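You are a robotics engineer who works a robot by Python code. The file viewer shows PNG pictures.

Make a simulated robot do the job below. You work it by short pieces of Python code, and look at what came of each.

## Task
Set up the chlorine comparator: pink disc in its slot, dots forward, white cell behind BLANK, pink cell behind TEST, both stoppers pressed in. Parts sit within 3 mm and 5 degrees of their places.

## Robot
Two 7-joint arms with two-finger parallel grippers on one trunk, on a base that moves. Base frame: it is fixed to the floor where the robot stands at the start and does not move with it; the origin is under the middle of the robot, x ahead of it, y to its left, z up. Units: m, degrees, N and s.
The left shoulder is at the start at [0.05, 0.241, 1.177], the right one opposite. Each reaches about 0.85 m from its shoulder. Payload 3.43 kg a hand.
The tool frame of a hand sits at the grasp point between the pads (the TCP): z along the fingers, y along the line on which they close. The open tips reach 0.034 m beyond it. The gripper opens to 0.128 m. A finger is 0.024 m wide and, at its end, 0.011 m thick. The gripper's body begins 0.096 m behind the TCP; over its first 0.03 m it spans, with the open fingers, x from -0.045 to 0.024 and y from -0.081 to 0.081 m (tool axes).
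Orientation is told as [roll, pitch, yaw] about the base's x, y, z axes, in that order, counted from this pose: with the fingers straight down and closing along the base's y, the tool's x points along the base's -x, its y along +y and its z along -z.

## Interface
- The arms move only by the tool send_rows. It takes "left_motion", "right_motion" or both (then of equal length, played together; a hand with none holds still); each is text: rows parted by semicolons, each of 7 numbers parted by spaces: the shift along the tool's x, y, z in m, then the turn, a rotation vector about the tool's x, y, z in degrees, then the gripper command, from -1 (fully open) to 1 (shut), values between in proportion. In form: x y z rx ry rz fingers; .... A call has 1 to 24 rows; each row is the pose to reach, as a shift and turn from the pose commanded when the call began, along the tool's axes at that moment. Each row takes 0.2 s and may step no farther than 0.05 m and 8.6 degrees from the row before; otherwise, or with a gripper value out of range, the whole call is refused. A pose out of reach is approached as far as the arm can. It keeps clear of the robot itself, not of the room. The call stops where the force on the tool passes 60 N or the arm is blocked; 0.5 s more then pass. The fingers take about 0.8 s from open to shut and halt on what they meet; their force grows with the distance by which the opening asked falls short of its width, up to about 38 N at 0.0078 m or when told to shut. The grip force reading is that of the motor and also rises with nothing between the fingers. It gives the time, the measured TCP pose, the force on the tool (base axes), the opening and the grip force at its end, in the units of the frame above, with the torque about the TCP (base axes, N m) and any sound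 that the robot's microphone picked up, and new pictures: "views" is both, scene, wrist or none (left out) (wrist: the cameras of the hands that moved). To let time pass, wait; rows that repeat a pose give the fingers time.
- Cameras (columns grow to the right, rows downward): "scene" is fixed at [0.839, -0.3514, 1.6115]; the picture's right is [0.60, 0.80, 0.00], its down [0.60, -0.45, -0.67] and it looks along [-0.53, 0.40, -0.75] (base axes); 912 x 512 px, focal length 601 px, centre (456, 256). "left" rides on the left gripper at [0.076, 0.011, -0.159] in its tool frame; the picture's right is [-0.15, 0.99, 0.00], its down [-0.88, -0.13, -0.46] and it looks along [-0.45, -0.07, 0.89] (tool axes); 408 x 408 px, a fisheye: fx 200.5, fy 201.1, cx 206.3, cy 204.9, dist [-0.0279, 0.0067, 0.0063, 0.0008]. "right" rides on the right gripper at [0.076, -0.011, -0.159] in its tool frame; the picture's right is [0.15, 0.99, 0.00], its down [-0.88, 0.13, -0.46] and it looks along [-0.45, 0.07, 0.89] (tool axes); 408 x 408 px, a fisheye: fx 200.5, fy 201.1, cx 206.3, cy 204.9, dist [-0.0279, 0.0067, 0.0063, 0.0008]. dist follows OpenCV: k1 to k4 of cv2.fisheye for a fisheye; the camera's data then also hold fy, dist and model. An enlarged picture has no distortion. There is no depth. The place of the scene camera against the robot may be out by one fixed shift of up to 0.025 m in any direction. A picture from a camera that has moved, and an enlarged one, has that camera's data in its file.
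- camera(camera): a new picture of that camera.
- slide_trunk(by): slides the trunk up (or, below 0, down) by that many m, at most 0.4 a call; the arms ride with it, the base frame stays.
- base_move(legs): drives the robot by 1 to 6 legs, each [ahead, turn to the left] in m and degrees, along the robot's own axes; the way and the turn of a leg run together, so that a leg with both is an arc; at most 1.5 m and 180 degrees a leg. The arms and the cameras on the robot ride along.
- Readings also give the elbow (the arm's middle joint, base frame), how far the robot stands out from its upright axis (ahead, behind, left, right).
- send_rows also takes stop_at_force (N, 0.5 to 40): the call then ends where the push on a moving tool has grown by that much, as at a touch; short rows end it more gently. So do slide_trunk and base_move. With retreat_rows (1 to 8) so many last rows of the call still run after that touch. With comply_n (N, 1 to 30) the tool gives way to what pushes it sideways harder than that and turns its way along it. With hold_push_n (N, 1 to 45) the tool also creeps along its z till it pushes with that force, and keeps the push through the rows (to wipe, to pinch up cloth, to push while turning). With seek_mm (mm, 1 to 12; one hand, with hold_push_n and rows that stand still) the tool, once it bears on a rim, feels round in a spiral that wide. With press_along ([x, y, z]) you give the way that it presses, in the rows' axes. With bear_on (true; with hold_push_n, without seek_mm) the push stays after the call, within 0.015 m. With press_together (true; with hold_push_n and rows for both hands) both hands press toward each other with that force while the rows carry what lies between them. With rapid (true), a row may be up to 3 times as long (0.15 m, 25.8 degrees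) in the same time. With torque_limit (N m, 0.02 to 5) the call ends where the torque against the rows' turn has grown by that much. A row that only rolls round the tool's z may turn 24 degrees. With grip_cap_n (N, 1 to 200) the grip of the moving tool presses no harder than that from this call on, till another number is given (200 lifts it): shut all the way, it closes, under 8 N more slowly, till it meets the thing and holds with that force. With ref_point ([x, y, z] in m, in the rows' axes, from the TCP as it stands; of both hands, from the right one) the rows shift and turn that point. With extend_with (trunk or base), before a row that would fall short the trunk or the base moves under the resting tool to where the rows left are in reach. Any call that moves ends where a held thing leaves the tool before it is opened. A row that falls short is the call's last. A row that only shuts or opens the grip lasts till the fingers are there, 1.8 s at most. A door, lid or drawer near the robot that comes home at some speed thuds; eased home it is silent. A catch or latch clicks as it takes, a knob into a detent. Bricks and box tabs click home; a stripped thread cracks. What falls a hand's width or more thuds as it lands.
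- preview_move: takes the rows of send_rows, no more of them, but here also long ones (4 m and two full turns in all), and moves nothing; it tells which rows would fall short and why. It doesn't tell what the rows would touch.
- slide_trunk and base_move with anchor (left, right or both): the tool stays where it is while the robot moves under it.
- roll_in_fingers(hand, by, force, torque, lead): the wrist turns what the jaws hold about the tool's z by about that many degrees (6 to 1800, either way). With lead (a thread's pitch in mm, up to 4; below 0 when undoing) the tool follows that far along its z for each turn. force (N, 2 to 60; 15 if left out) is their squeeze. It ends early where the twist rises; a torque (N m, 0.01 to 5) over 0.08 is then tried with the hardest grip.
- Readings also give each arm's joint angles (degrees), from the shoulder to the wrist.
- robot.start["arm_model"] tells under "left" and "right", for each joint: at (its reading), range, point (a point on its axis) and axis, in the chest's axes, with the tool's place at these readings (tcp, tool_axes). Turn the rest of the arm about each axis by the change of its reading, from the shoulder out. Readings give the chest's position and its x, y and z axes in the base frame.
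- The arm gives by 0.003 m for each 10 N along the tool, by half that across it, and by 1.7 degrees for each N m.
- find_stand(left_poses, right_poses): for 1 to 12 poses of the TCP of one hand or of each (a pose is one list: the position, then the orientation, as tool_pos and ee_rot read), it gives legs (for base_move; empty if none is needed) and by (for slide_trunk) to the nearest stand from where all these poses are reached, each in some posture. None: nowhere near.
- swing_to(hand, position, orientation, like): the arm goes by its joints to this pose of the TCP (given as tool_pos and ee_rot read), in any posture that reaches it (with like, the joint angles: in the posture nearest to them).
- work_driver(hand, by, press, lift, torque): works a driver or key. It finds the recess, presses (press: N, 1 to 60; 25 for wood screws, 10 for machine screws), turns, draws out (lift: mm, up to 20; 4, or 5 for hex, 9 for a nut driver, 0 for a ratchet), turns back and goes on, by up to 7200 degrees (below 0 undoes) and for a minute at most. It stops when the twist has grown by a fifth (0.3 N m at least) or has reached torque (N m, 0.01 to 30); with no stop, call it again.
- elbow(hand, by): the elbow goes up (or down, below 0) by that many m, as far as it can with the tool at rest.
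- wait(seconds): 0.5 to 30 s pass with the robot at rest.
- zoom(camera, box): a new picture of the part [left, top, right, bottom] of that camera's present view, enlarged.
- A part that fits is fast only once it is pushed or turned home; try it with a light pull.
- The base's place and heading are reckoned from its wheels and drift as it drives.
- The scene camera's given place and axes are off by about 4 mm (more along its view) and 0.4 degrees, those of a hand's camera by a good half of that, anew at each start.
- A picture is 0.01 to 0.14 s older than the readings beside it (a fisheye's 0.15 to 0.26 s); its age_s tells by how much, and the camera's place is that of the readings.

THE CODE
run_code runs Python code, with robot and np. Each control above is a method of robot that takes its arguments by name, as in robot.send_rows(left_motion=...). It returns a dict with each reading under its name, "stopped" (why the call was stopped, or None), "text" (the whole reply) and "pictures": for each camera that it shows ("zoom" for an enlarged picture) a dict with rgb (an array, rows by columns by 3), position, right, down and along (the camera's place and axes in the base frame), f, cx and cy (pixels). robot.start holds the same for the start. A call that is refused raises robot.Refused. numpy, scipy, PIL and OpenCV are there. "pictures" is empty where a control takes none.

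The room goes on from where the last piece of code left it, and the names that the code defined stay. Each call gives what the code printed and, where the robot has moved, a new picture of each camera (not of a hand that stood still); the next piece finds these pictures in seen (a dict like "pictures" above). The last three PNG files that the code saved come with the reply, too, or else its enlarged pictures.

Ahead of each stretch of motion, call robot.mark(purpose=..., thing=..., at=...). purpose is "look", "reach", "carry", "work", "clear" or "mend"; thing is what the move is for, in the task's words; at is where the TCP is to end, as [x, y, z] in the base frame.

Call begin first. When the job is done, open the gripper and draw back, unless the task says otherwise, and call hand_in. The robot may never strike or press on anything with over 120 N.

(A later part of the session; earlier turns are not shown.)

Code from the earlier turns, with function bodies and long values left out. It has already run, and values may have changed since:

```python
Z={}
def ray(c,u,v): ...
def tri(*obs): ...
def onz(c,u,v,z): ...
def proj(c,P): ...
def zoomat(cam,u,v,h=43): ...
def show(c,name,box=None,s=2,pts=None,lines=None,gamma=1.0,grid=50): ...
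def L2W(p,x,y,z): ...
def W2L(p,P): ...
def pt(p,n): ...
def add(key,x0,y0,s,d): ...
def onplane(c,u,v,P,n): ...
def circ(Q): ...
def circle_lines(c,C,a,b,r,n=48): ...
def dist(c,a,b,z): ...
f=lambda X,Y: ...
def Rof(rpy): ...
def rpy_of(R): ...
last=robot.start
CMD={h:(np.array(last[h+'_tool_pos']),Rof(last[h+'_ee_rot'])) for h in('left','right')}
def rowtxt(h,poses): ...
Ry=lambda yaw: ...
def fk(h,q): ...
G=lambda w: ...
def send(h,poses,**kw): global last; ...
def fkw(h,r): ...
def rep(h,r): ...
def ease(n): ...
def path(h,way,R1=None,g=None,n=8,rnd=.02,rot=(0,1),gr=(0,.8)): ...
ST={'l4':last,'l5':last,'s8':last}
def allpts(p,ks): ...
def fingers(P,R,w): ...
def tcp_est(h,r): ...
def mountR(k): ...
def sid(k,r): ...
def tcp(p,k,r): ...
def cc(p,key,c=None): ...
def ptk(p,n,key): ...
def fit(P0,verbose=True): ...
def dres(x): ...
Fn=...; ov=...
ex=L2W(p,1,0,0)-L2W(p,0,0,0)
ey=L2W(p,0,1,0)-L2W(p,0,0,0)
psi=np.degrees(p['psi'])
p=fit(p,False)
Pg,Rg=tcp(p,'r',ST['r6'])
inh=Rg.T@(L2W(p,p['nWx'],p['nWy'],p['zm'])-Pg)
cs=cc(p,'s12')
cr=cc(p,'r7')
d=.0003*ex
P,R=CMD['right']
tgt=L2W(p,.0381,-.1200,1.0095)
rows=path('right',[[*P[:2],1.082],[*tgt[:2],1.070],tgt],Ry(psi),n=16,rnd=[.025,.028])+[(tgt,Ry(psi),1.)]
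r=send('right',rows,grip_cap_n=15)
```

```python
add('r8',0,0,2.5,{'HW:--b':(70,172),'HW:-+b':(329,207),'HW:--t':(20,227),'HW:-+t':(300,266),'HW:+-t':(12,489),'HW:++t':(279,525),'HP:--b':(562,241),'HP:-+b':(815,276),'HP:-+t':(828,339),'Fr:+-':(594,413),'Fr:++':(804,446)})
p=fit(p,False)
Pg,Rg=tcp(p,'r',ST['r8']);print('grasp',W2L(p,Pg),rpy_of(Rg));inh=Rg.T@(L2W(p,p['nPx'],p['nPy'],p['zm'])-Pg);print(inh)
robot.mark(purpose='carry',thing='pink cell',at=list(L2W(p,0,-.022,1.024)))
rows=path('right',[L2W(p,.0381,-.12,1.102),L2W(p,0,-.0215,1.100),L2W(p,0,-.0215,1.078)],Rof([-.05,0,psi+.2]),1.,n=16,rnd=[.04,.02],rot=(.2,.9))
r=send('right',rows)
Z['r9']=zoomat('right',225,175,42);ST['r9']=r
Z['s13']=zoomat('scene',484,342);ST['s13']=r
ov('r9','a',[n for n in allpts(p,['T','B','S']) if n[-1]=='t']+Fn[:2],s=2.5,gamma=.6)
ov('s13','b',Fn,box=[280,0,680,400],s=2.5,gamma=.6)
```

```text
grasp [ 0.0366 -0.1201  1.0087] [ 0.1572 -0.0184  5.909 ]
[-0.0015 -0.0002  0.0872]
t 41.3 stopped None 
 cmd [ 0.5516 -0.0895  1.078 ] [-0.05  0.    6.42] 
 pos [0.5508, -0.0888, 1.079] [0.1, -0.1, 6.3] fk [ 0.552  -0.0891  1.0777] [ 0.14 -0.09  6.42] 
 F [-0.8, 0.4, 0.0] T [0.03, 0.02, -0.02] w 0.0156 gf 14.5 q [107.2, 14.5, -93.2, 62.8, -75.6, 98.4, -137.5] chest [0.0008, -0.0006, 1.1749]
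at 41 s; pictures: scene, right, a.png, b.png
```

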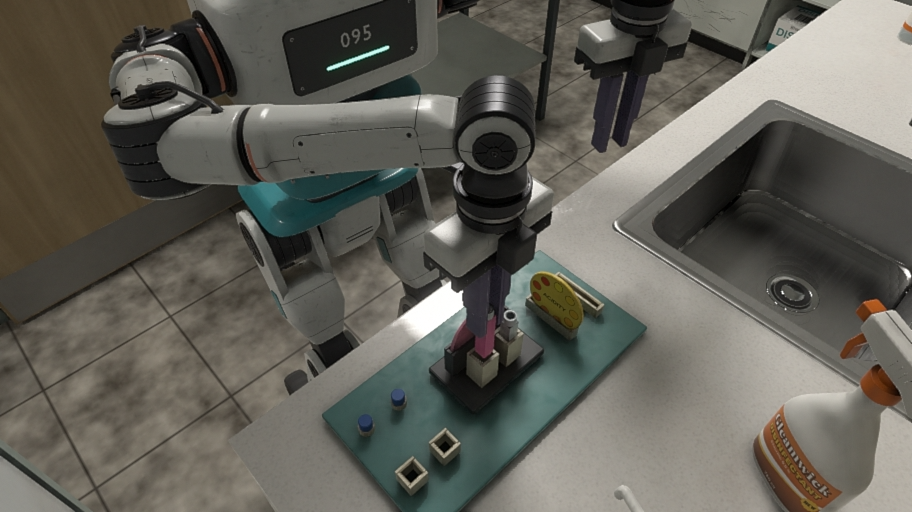

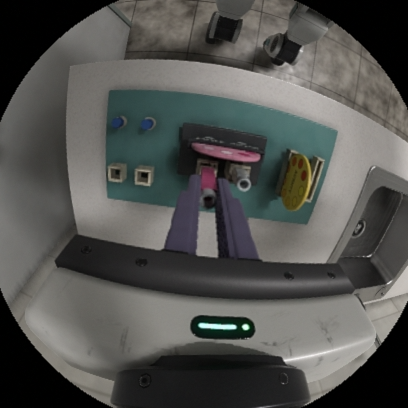

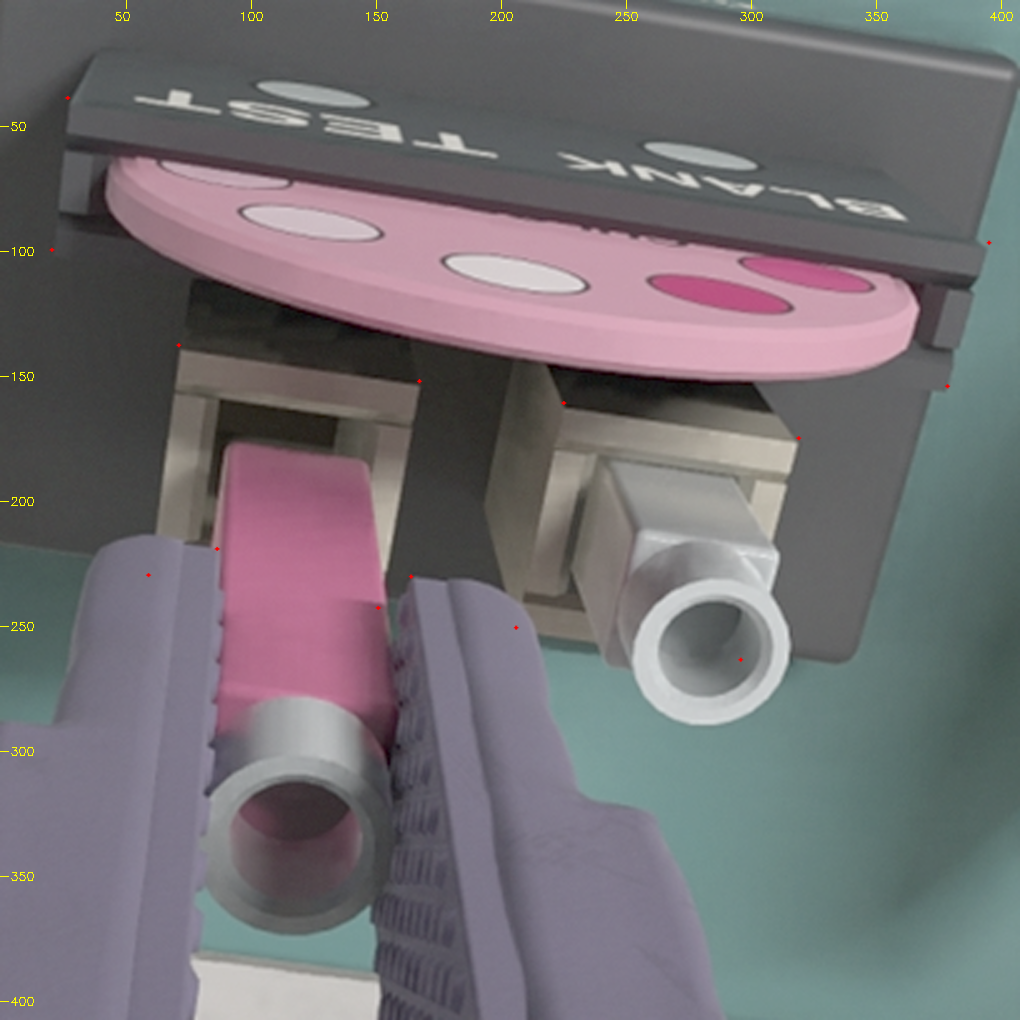

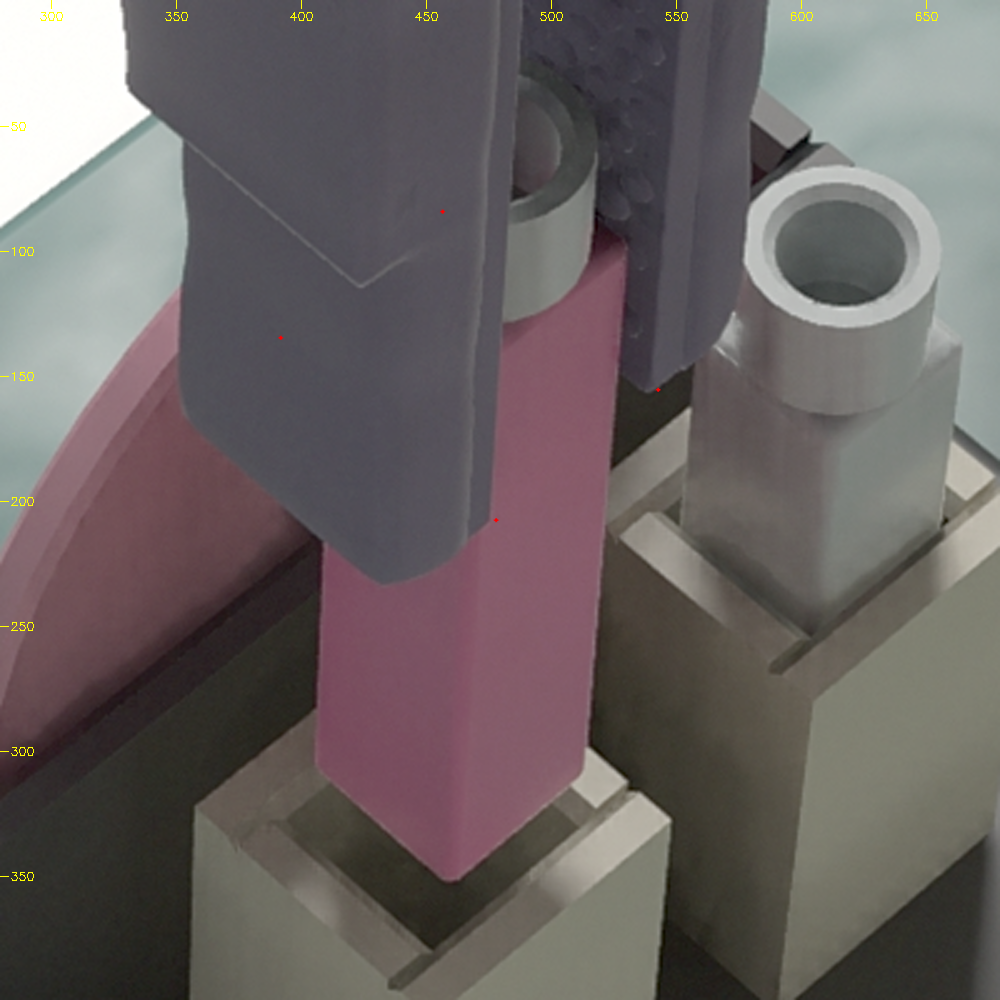

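```python
add('r9',0,0,2.5,{'T:--t':(181,349),'T:-+t':(420,384),'B:--t':(564,405),'B:-+t':(797,441),'B:+-b':(484,505),'winT':(313,94),'winB':(701,157),'Fr:+-':(216,548),'Fr:++':(412,577)})
add('s13',280,0,2.5,{'Fr:-+':(650,391),'Fr:--':(490,521)})
p=fit(p,False)
P,R=tcp(p,'r',last);print('tcp',W2L(p,P),rpy_of(R),'cmd',W2L(p,CMD['right'][0]))
print('foot by kin',W2L(p,P+R@inh))
cs=cc(p,'s13');cr=cc(p,'r9')
for z in(.988,.990,.992):
    a=W2L(p,onz(cs,280+314/2.5,763/2.5,z));b=W2L(p,onz(cs,280+585/2.5,773/2.5,z))
    c_=W2L(p,onz(cr,225/2.5,440/2.5,z));d=W2L(p,onz(cr,367/2.5,459/2.5,z))
    print(z,'scene',(a+b)/2,b-a,'wrist',(c_+d)/2+[.0077,0,0],d-c_)
q,e=tri((cs,280+842/2.5,247/2.5),(cr,711/2.5,652/2.5));print('white mouth',W2L(p,q),e)
```

```text
tcp [-0.0003 -0.0213  1.0781] [ 0.1648 -0.1093  6.3538] cmd [-0.     -0.0215  1.078 ]
foot by kin [ 0.0014 -0.0212  0.9909]
0.988 scene [-0.0001 -0.0201  0.988 ] [0.0156 0.0153 0.    ] wrist [ 0.0022 -0.0213  0.988 ] [-0.0002  0.0161  0.    ]
0.99 scene [ 0.0008 -0.0211  0.99  ] [0.0156 0.0152 0.    ] wrist [ 0.0017 -0.0214  0.99  ] [-0.0002  0.016   0.    ]
0.992 scene [ 0.0017 -0.022   0.992 ] [0.0155 0.0152 0.    ] wrist [ 0.0011 -0.0215  0.992 ] [-0.0002  0.0158  0.    ]
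white mouth [0.0002 0.0224 1.0192] [np.float64(0.2), np.float64(0.2)]
at 41 s; pictures: none, as the robot has not moved
```

```python
P,R=CMD['right'];d=-.0013*ex-.0005*ey
rows=[(P+d-[0,0,z],R,1.) for z in[.004,.009,.014,.019,.024,.029,.034,.039,.044,.049,.052,.054,.0555,.057,.058]]
r=send('right',rows,stop_at_force=4)
```

```text
t 44.9 stopped stopped in row 15 (right hand): the force on the tool changed by as much as was asked; the commanded pose now lies on the row's line, as far along as the tool got 
 cmd [ 0.5504 -0.0901  1.02  ] [-0.05  0.    6.42] 
 pos [0.5498, -0.0901, 1.0234] [0.1, -0.1, 6.3] fk [ 0.5499 -0.0895  1.0221] [ 0.16 -0.06  6.42] 
 F [0.2, 0.1, 0.4] T [0.0, 0.03, -0.01] w 0.0156 gf 14.4 q [102.3, 16.6, -94.9, 68.0, -78.5, 93.0, -135.2] chest [0.0008, -0.0006, 1.1748]
at 45 s; pictures: scene, right
```

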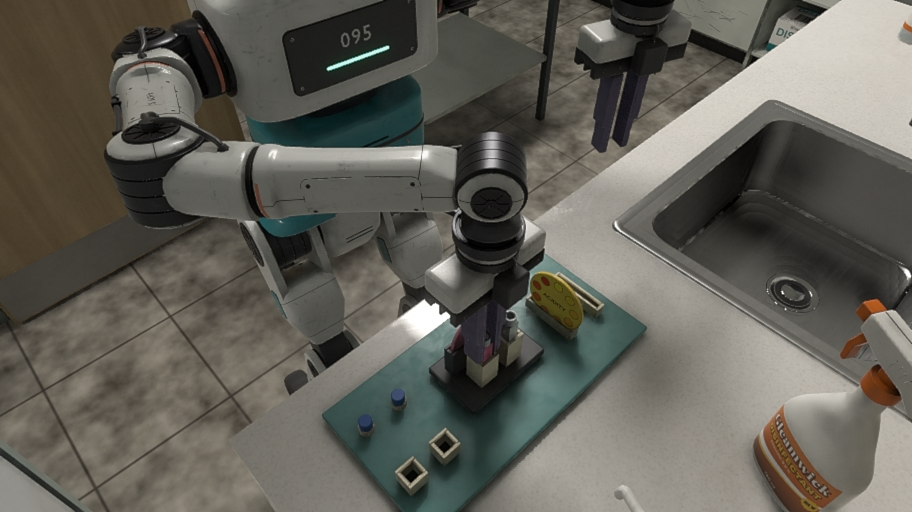

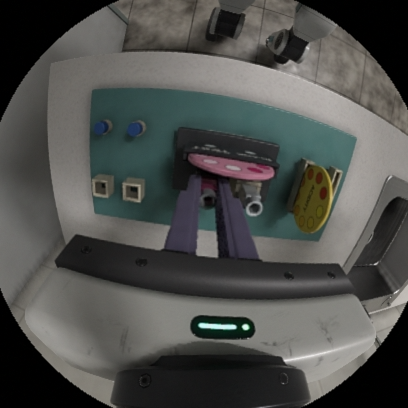

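```python
c=cc(p,'s6');L=[]
for k in('st1','st2'):
    C=pt(p,k)
    for dz,rr in((0,.0075),(-.012,.0085),(-.022,.0100)):L+=circle_lines(c,C+[0,0,dz],ex,ey,rr)
show(c,'a',box=[270,90,640,420],s=3,gamma=.7,lines=L)
Z['r10']=zoomat('right',125,130,34);ST['r10']=last
Z['l8']=zoomat('left',75,250,34);ST['l8']=last
show(Z['r10'],'b',box=[50,120,350,290],s=3,gamma=.7)
show(Z['l8'],'c',box=[100,120,280,290],s=5,gamma=.7)
print(p['zst'],p['zm'],p['zn'],p['zb'],[p[k] for k in('st1x','st1y','st2x','st2y')])
```

```text
0.9435404849727427 0.9215922874702748 1.0049975689900683 0.9358594648219334 [np.float64(-0.0470577084044672), np.float64(-0.11970974440046273), np.float64(-0.04702504573304509), np.float64(-0.1696701133175847)]
at 45 s; pictures: a.png, b.png, c.png
```

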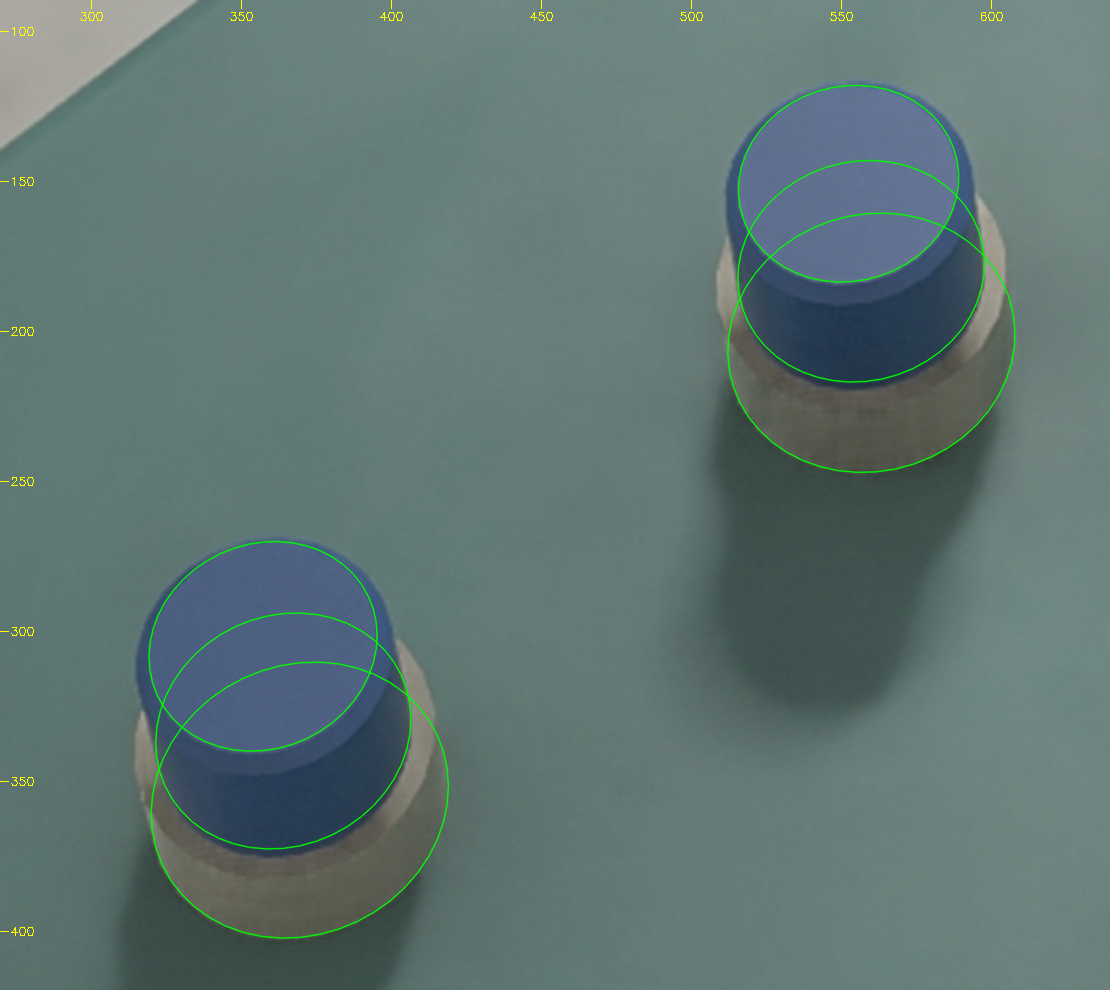

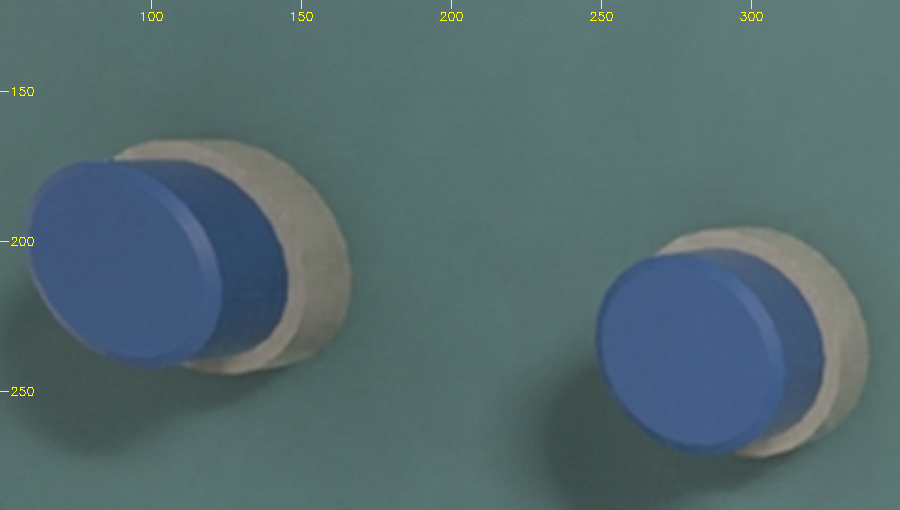

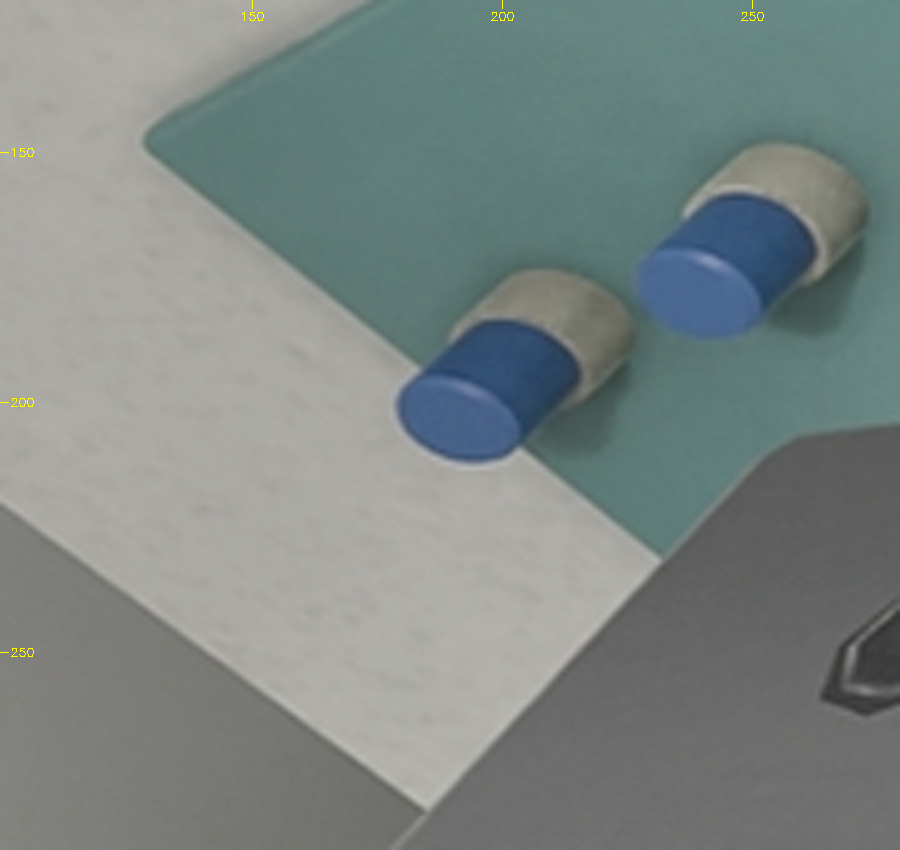

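```python
CMD['right']=(np.array([*CMD['right'][0][:2],1.0229]),CMD['right'][1])
P,R=CMD['right'];RR=Rof([-.15,0.03,psi+.1])
robot.mark(purpose='clear',thing='pink cell',at=list(P))
r=send('right',[(P,R,G(.029))])
tgt=L2W(p,-.0470,-.1198,.9675)
robot.mark(purpose='reach',thing='first stopper',at=list(tgt))
rows=path('right',[[*P[:2],1.084],[*tgt[:2],1.055],tgt],RR,n=17,rnd=[.027,.045])+[(tgt,RR,1.)]
r=send('right',rows,grip_cap_n=30)
Z['r11']=zoomat('right',195,180,40);ST['r11']=r
Z['s14']=zoomat('scene',398,395);ST['s14']=r
Z['l9']=zoomat('left',75,250,34);ST['l9']=last
ov('r11','a',allpts(p,['HP','HW'])+['st1','st2']+Fn[:2],s=2.5,gamma=.6)
ov('s14','b',Fn+['st1'],box=[280,60,680,400],s=2.5,gamma=.6)
ov('l9','c',Fn+['st1'],box=[130,120,310,290],s=5,gamma=.6)
```

```text
t 45.6 stopped None 
 cmd [ 0.5504 -0.0901  1.0229] [-0.05  0.    6.42] 
 pos [0.5497, -0.0901, 1.0233] [0.1, -0.1, 6.3] fk [ 0.5499 -0.0895  1.0221] [ 0.16 -0.06  6.42] 
 F [0.1, -0.5, 0.0] T [0.0, -0.01, -0.02] w 0.0296 gf 0.0 q [102.3, 16.6, -94.9, 68.0, -78.5, 93.0, -135.2] chest [0.0008, -0.0006, 1.1748]
t 50.5 stopped None 
 cmd [ 0.5156 -0.1923  0.9675] [-0.15  0.03  6.32] 
 pos [0.5155, -0.193, 0.9688] [0.1, -0.1, 6.3] fk [ 0.5159 -0.1924  0.9693] [ 0.12 -0.07  6.43] 
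 F [0.1, 0.0, -0.4] T [-0.02, -0.01, -0.01] w 0.0156 gf 23.5 q [98.7, 36.6, -97.4, 87.4, -82.9, 88.0, -136.2] chest [0.0005, -0.0007, 1.1757]
at 51 s; pictures: scene, right, a.png, b.png, c.png
```

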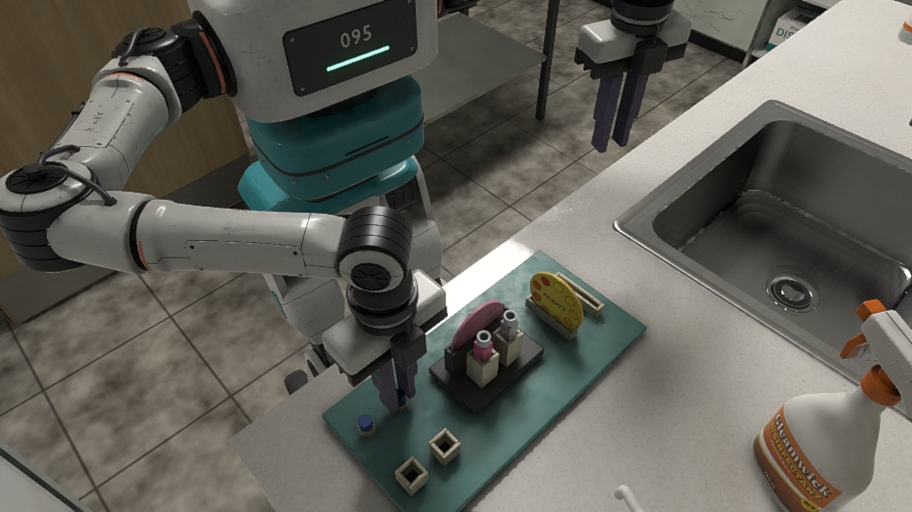

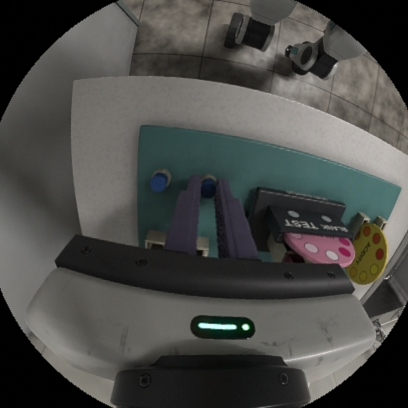

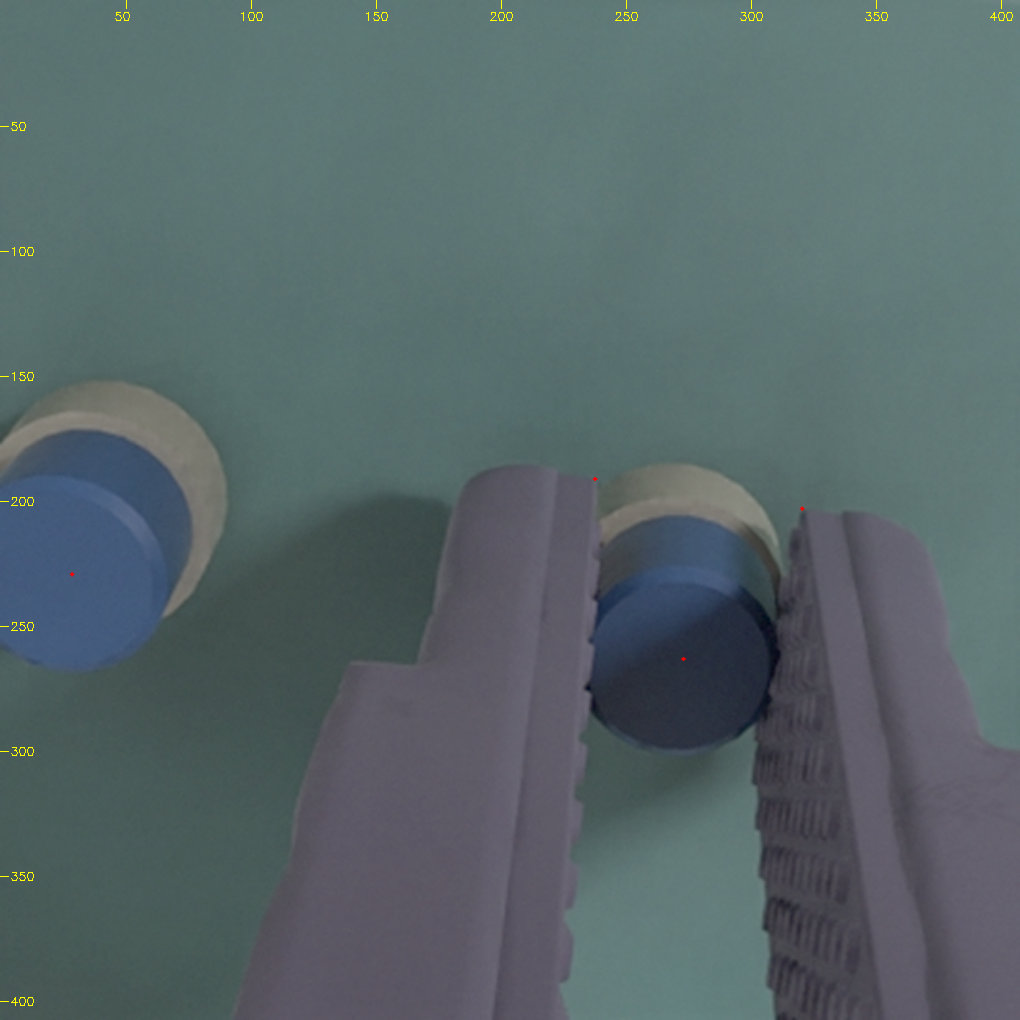

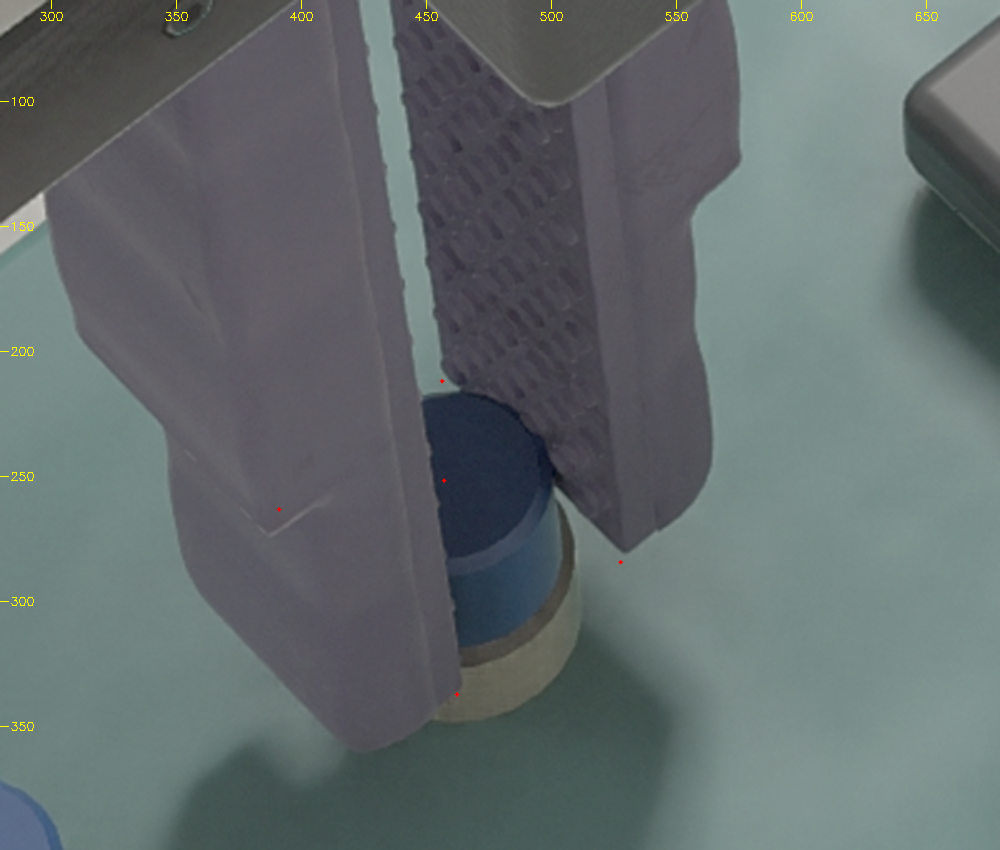

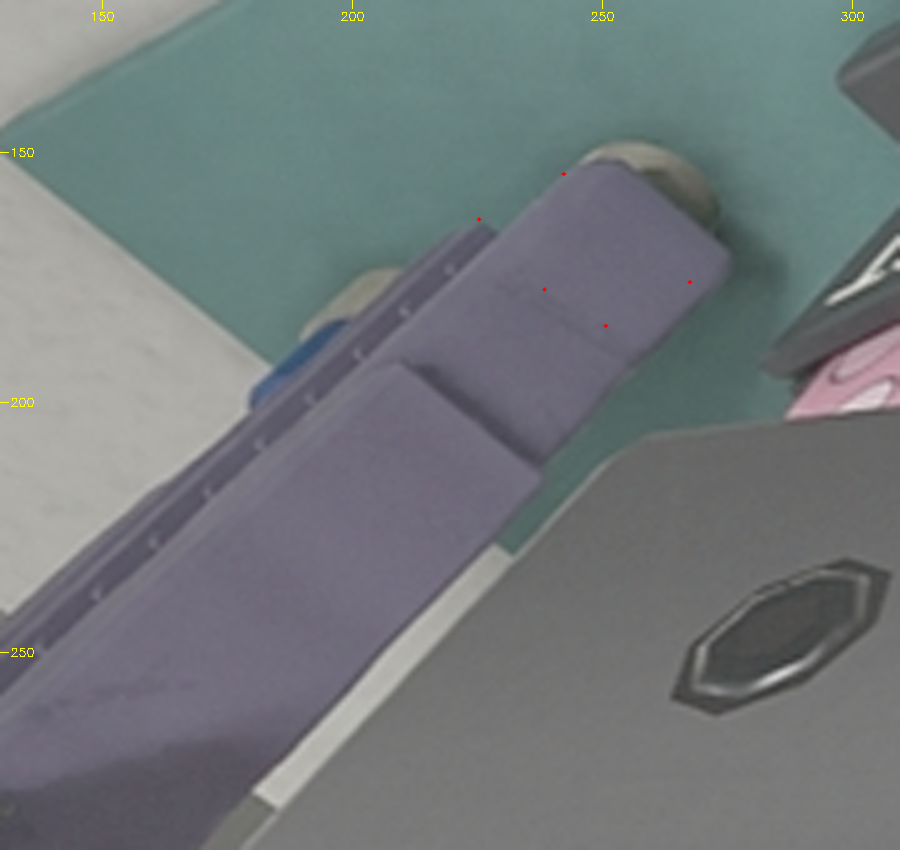

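```python
add('r11',0,0,2.5,{'st1':(683,663),'Fr:+-':(594,477),'Fr:++':(804,511)})
add('s14',280,60,2.5,{'Fr:-+':(625,553),'Fr:--':(462,690)})
Z['s15']=zoomat('scene',490,340);ST['s15']=last
show(Z['s15'],'c',box=[340,60,640,380],s=3,gamma=.8)
robot.mark(purpose='carry',thing='first stopper',at=list(L2W(p,.0002,.0224,1.072)))
rows=path('right',[L2W(p,-.047,-.1198,1.094),L2W(p,0,.0222,1.094),L2W(p,0,.0222,1.072)],RR,1.,n=18,rnd=[.04,.02])
r=send('right',rows)
Z['r12']=zoomat('right',195,180,42);ST['r12']=r
Z['s16']=zoomat('scene',505,318);ST['s16']=r
ov('r12','a',[n for n in allpts(p,['T','B','S']) if n[-1]=='t']+Fn[:2],s=2.5,gamma=.6)
ov('s16','b',Fn,box=[330,60,650,380],s=3,gamma=.6)
```

```text
t 54.6 stopped None 
 cmd [ 0.5469 -0.046   1.072 ] [-0.15  0.03  6.32] 
 pos [0.5464, -0.0441, 1.0735] [-0.1, 0.1, 6.4] fk [ 0.5477 -0.045   1.0729] [-0.16  0.19  6.35] 
 F [-0.3, -0.3, 0.0] T [0.03, -0.03, 0.01] w 0.0156 gf 23.7 q [106.3, 7.7, -92.5, 58.4, -76.0, 98.4, -135.0] chest [0.0005, -0.0006, 1.1754]
at 55 s; pictures: scene, right, c.png, a.png, b.png
```

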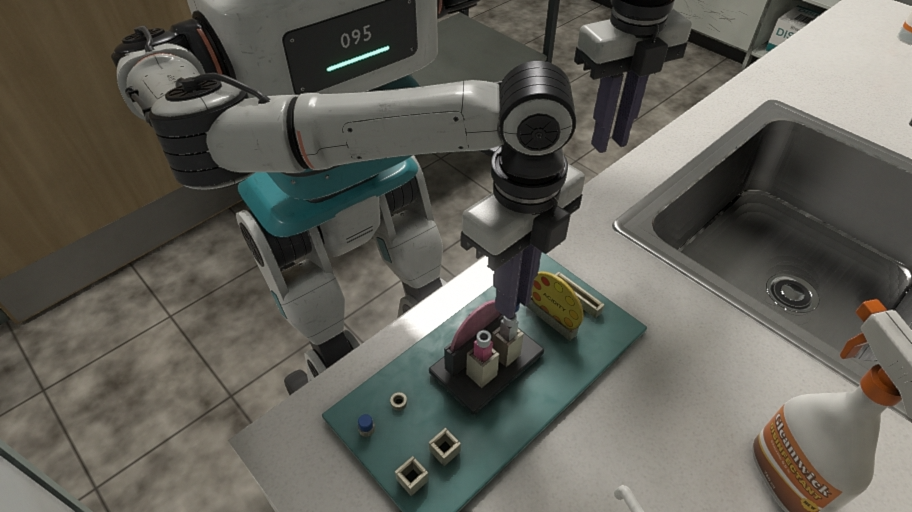

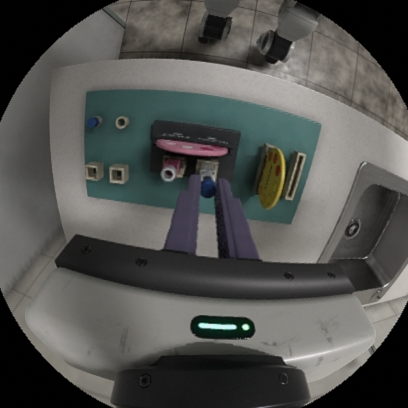

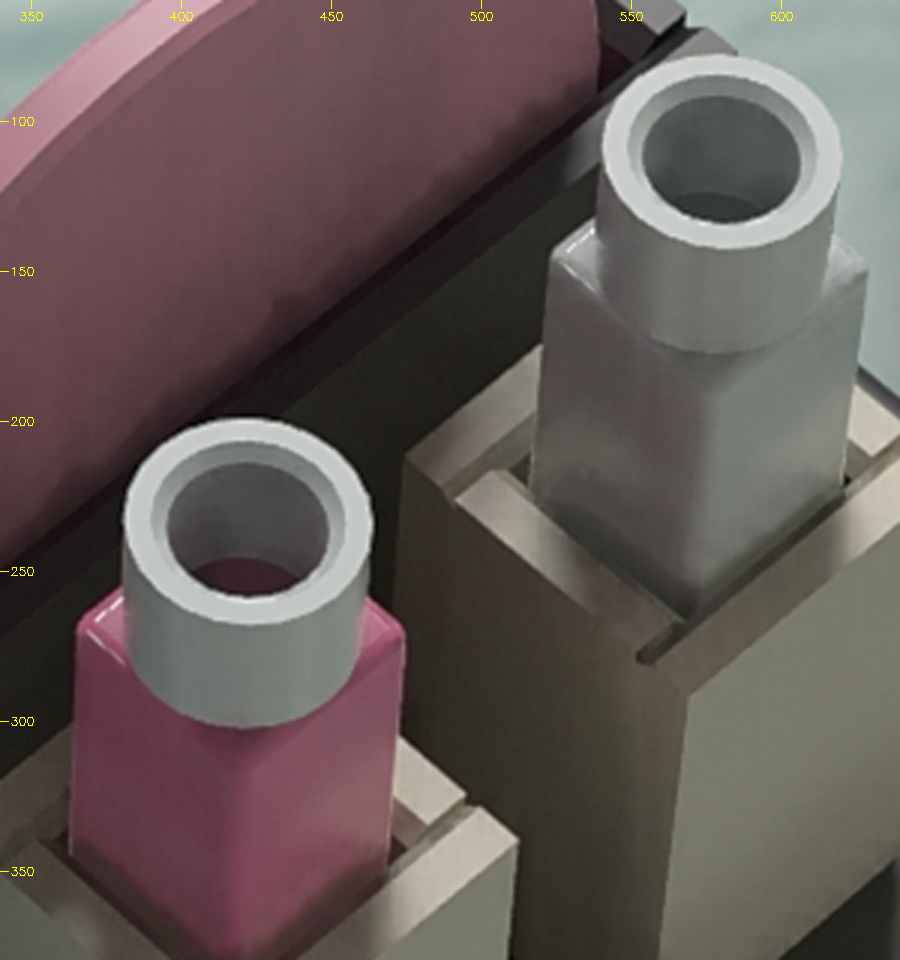

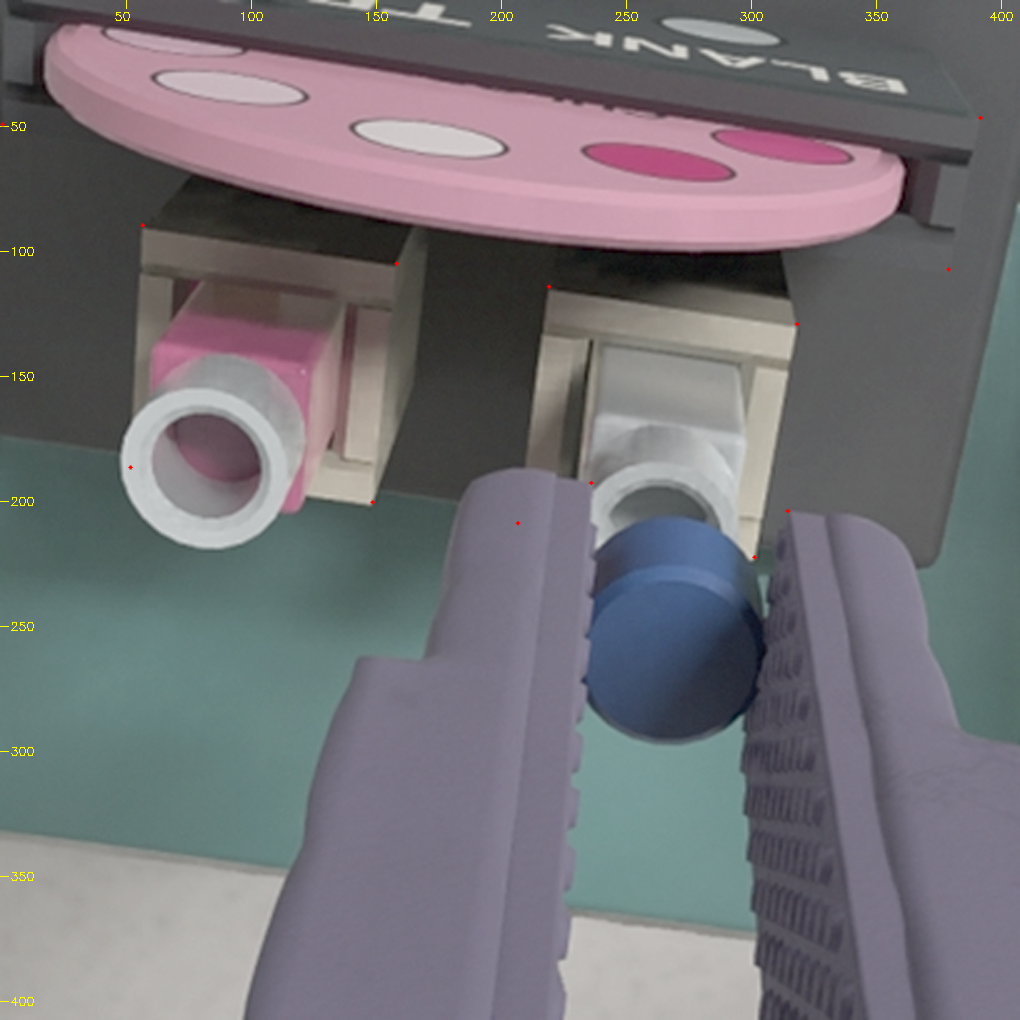

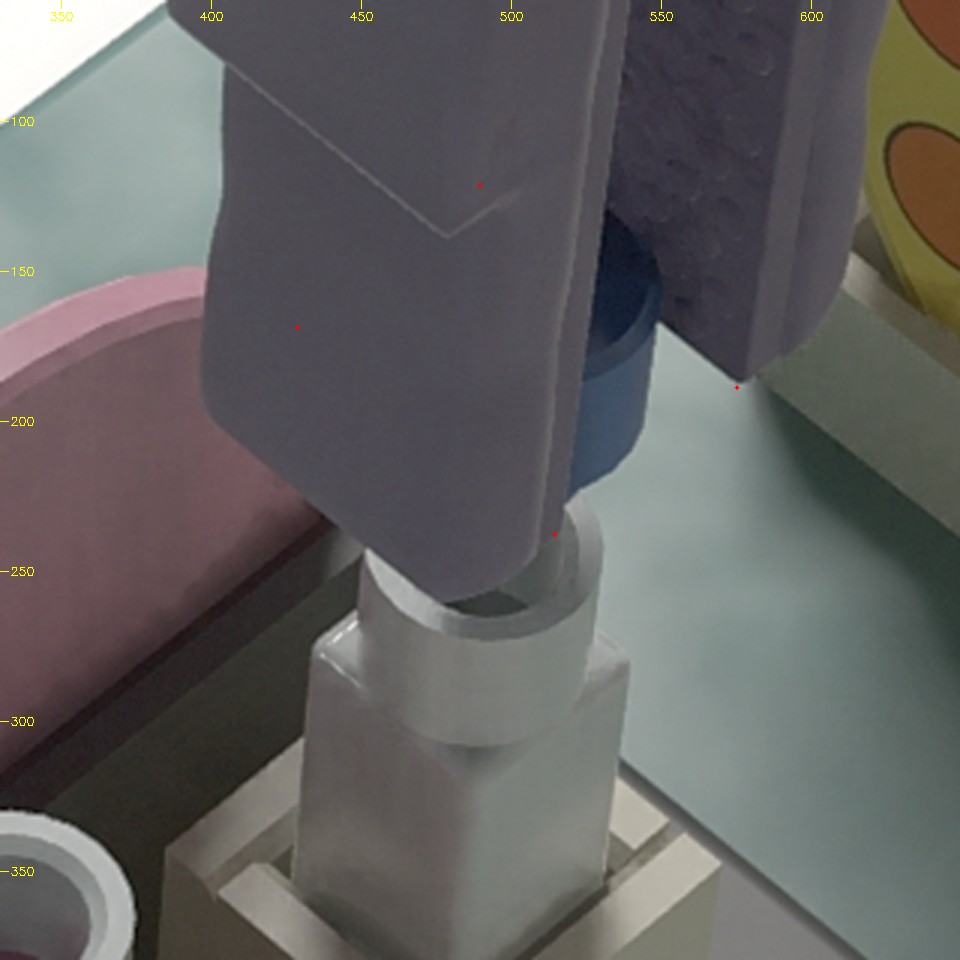

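```python
add('r12',0,0,2.5,{'T:--t':(143,228),'T:-+t':(396,265),'T:++t':(372,504),'B:--t':(548,288),'B:-+t':(796,325),'B:++t':(753,558),'winB':(721,31),'Fr:+-':(591,482),'Fr:++':(789,512)})
add('s16',330,60,3,{'Fr:-+':(741,383),'Fr:--':(560,531)})
p=fit(p,False)
P,R=tcp(p,'r',last);print('tcp',W2L(p,P),rpy_of(R),'cmd',W2L(p,CMD['right'][0]))
Pg,Rg=tcp(p,'r',ST['r11']);inh=Rg.T@(pt(p,'st1')-Pg);print('in hand',inh,'top',W2L(p,P+R@inh),'plug',W2L(p,P+R@(inh+[0,0,.021])))
cs=cc(p,'s15');cr=cc(p,'r12')
mP,e=tri((cs,340+248/3,60+521/3),(cr,208/2.5,469/2.5));print('pink mouth',W2L(p,mP),e)
mW=onz(cs,340+722/3,60+152/3,mP[2]);print('white mouth',W2L(p,mW))
for key,nm,box,s in(('s16','b',[400,100,620,340],4),('r12','a',[200,140,340,320],5)):
    c=cc(p,key);L=[]
    for dz,rr in((0,.0075),(.013,.0085)):L+=circle_lines(c,P+R@(inh+[0,0,dz]),ex,ey,rr)
    L+=circle_lines(c,mW,ex,ey,.008)
    show(c,nm,box=box,s=s,lines=L,gamma=.6)
```

```text
tcp [0.0005 0.0238 1.0732] [-0.1868  0.1743  6.3638] cmd [-0.      0.0223  1.072 ]
in hand [-0.0001  0.0001  0.0257] top [0.0005 0.0237 1.0475] plug [0.0004 0.0237 1.0265]
pink mouth [-0.0004 -0.0215  1.0191] [np.float64(0.1), np.float64(0.1)]
white mouth [0.0002 0.0226 1.0191]
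at 55 s; pictures: b.png, a.png
```

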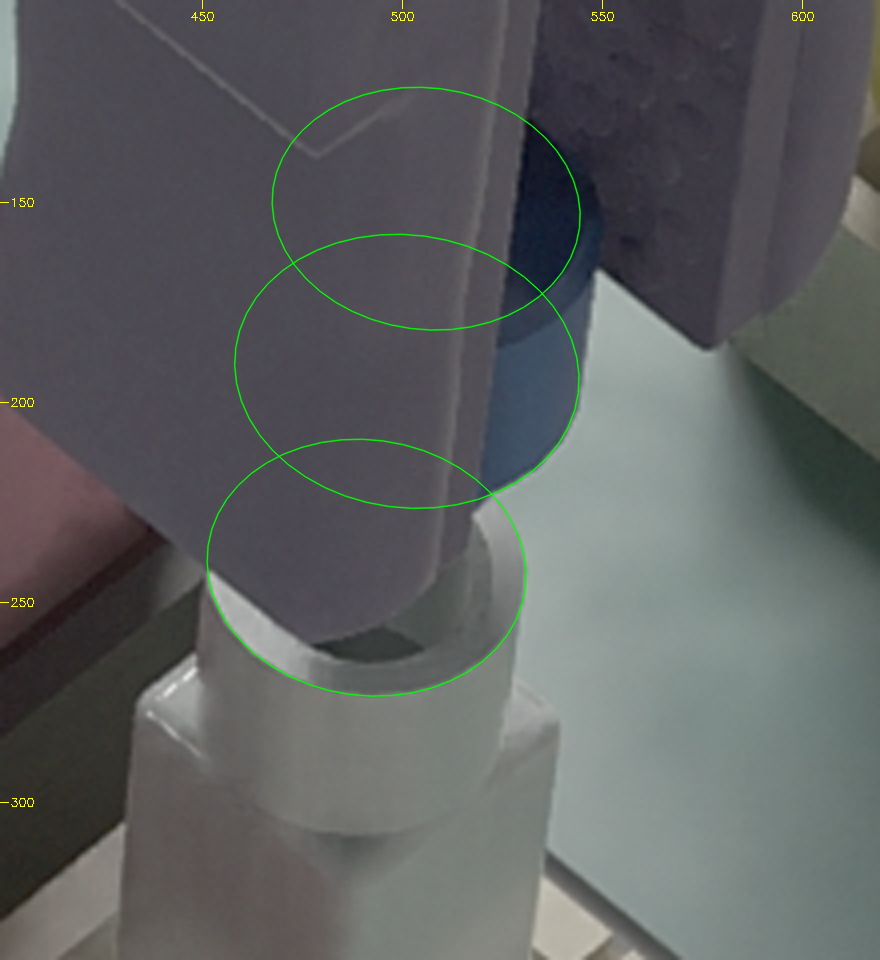

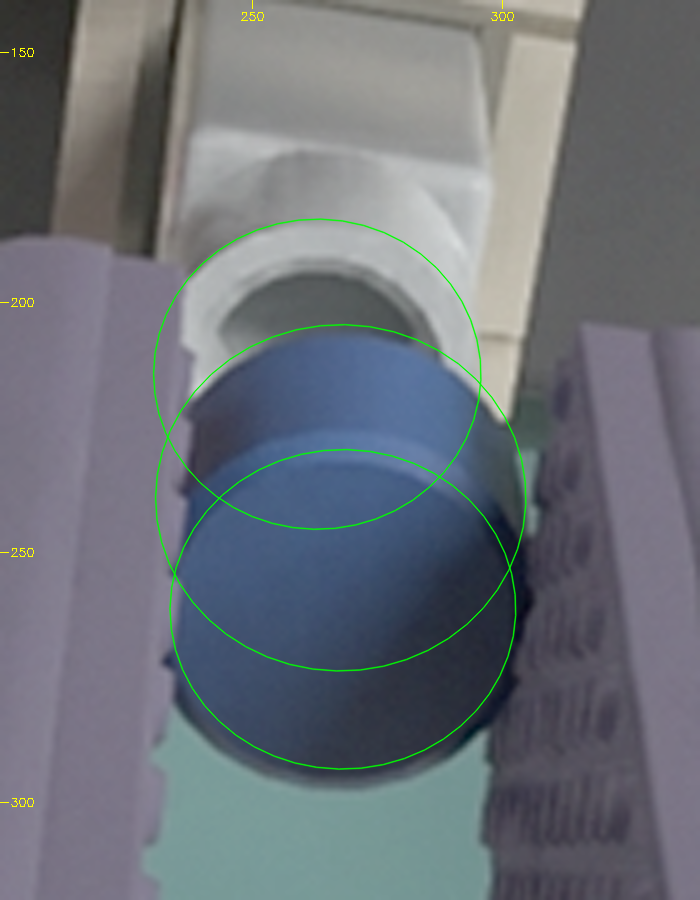

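```python
P,R=CMD['right'];d=-.0003*ex-.0012*ey
robot.mark(purpose='work',thing='first stopper',at=list(P+d-[0,0,.0154]))
Ph=P+d
rows=[(P+d-[0,0,z],R,1.) for z in[.003,.006,.008,.010,.012,.0135,.015,.0165,.018,.019,.020,.021,.022,.023]]
r=send('right',rows,stop_at_force=16,grip_cap_n=38);print(r['text'])
Z['r13']=zoomat('right',195,180,42);ST['r13']=r
Z['s17']=zoomat('scene',505,318);ST['s17']=r
ov('r13','a',[n for n in allpts(p,['T','B','S']) if n[-1]=='t']+Fn[:2],s=2.5,gamma=.6)
c=cc(p,'s17');show(c,'b',box=[400,100,620,340],s=4,gamma=.6,lines=circle_lines(c,mW+[0,0,.013],ex,ey,.0075)+circle_lines(c,mW,ex,ey,.0085))
```

```text
t 57.7 stopped None 
 cmd [ 0.5467 -0.0472  1.049 ] [-0.15  0.03  6.32] 
 pos [0.5463, -0.0459, 1.0593] [0.1, -0.1, 6.3] fk [ 0.5467 -0.0468  1.0577] [ 0.02 -0.17  6.39] 
 F [-1.0, -0.6, 13.7] T [-0.01, 0.05, 0.02] w 0.0156 gf 23.7 q [104.9, 8.9, -92.9, 60.6, -76.9, 96.6, -134.3] chest [-0.0011, -0.0003, 1.1749]
time_s: 57.7
left_tool_pos: [0.4366, 0.2198, 1.119]
left_ee_rot: [0.4, 0.0, -14.0]
left_contact_force: [-0.1, 0.4, -0.1]
left_ft_torque: [-0.03, 0.01, -0.01]
left_grip_width: 0.0221
left_grasp_force: 0.0
left_joint angles: [117.6, 45.3, -93.9, 98.6, 111.7, -102.7, 41.1]
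left_elbow: [0.2602, 0.4438, 1.2815]
right_tool_pos: [0.5463, -0.0459, 1.0593]
right_ee_rot: [0.1, -0.1, 6.3]
right_contact_force: [-1.0, -0.6, 13.7]
right_ft_torque: [-0.01, 0.05, 0.02]
right_grip_width: 0.0156
right_grasp_force: 23.7
right_joint angles: [104.9, 8.9, -92.9, 60.6, -76.9, 96.6, -134.3]
right_elbow: [0.349, -0.2673, 1.2515]
right joints allow a turn about the tool's z of: [320.0, -40.0]
trunk travel left (down, up): [-0.347, 0.054]
robot x, y, heading: [-0.0005, 0.0013, -0.0]
stands out: [0.594, 0.28, 0.511, 0.333]
chest position: [-0.0011, -0.0003, 1.1749]
chest axes: [[1.0, 0.0, 0.0014], [0.0, 1.0, -0.0001], [-0.0014, 0.0001, 1.0]]
heard: snap
at 58 s; pictures: scene, right, a.png, b.png
```

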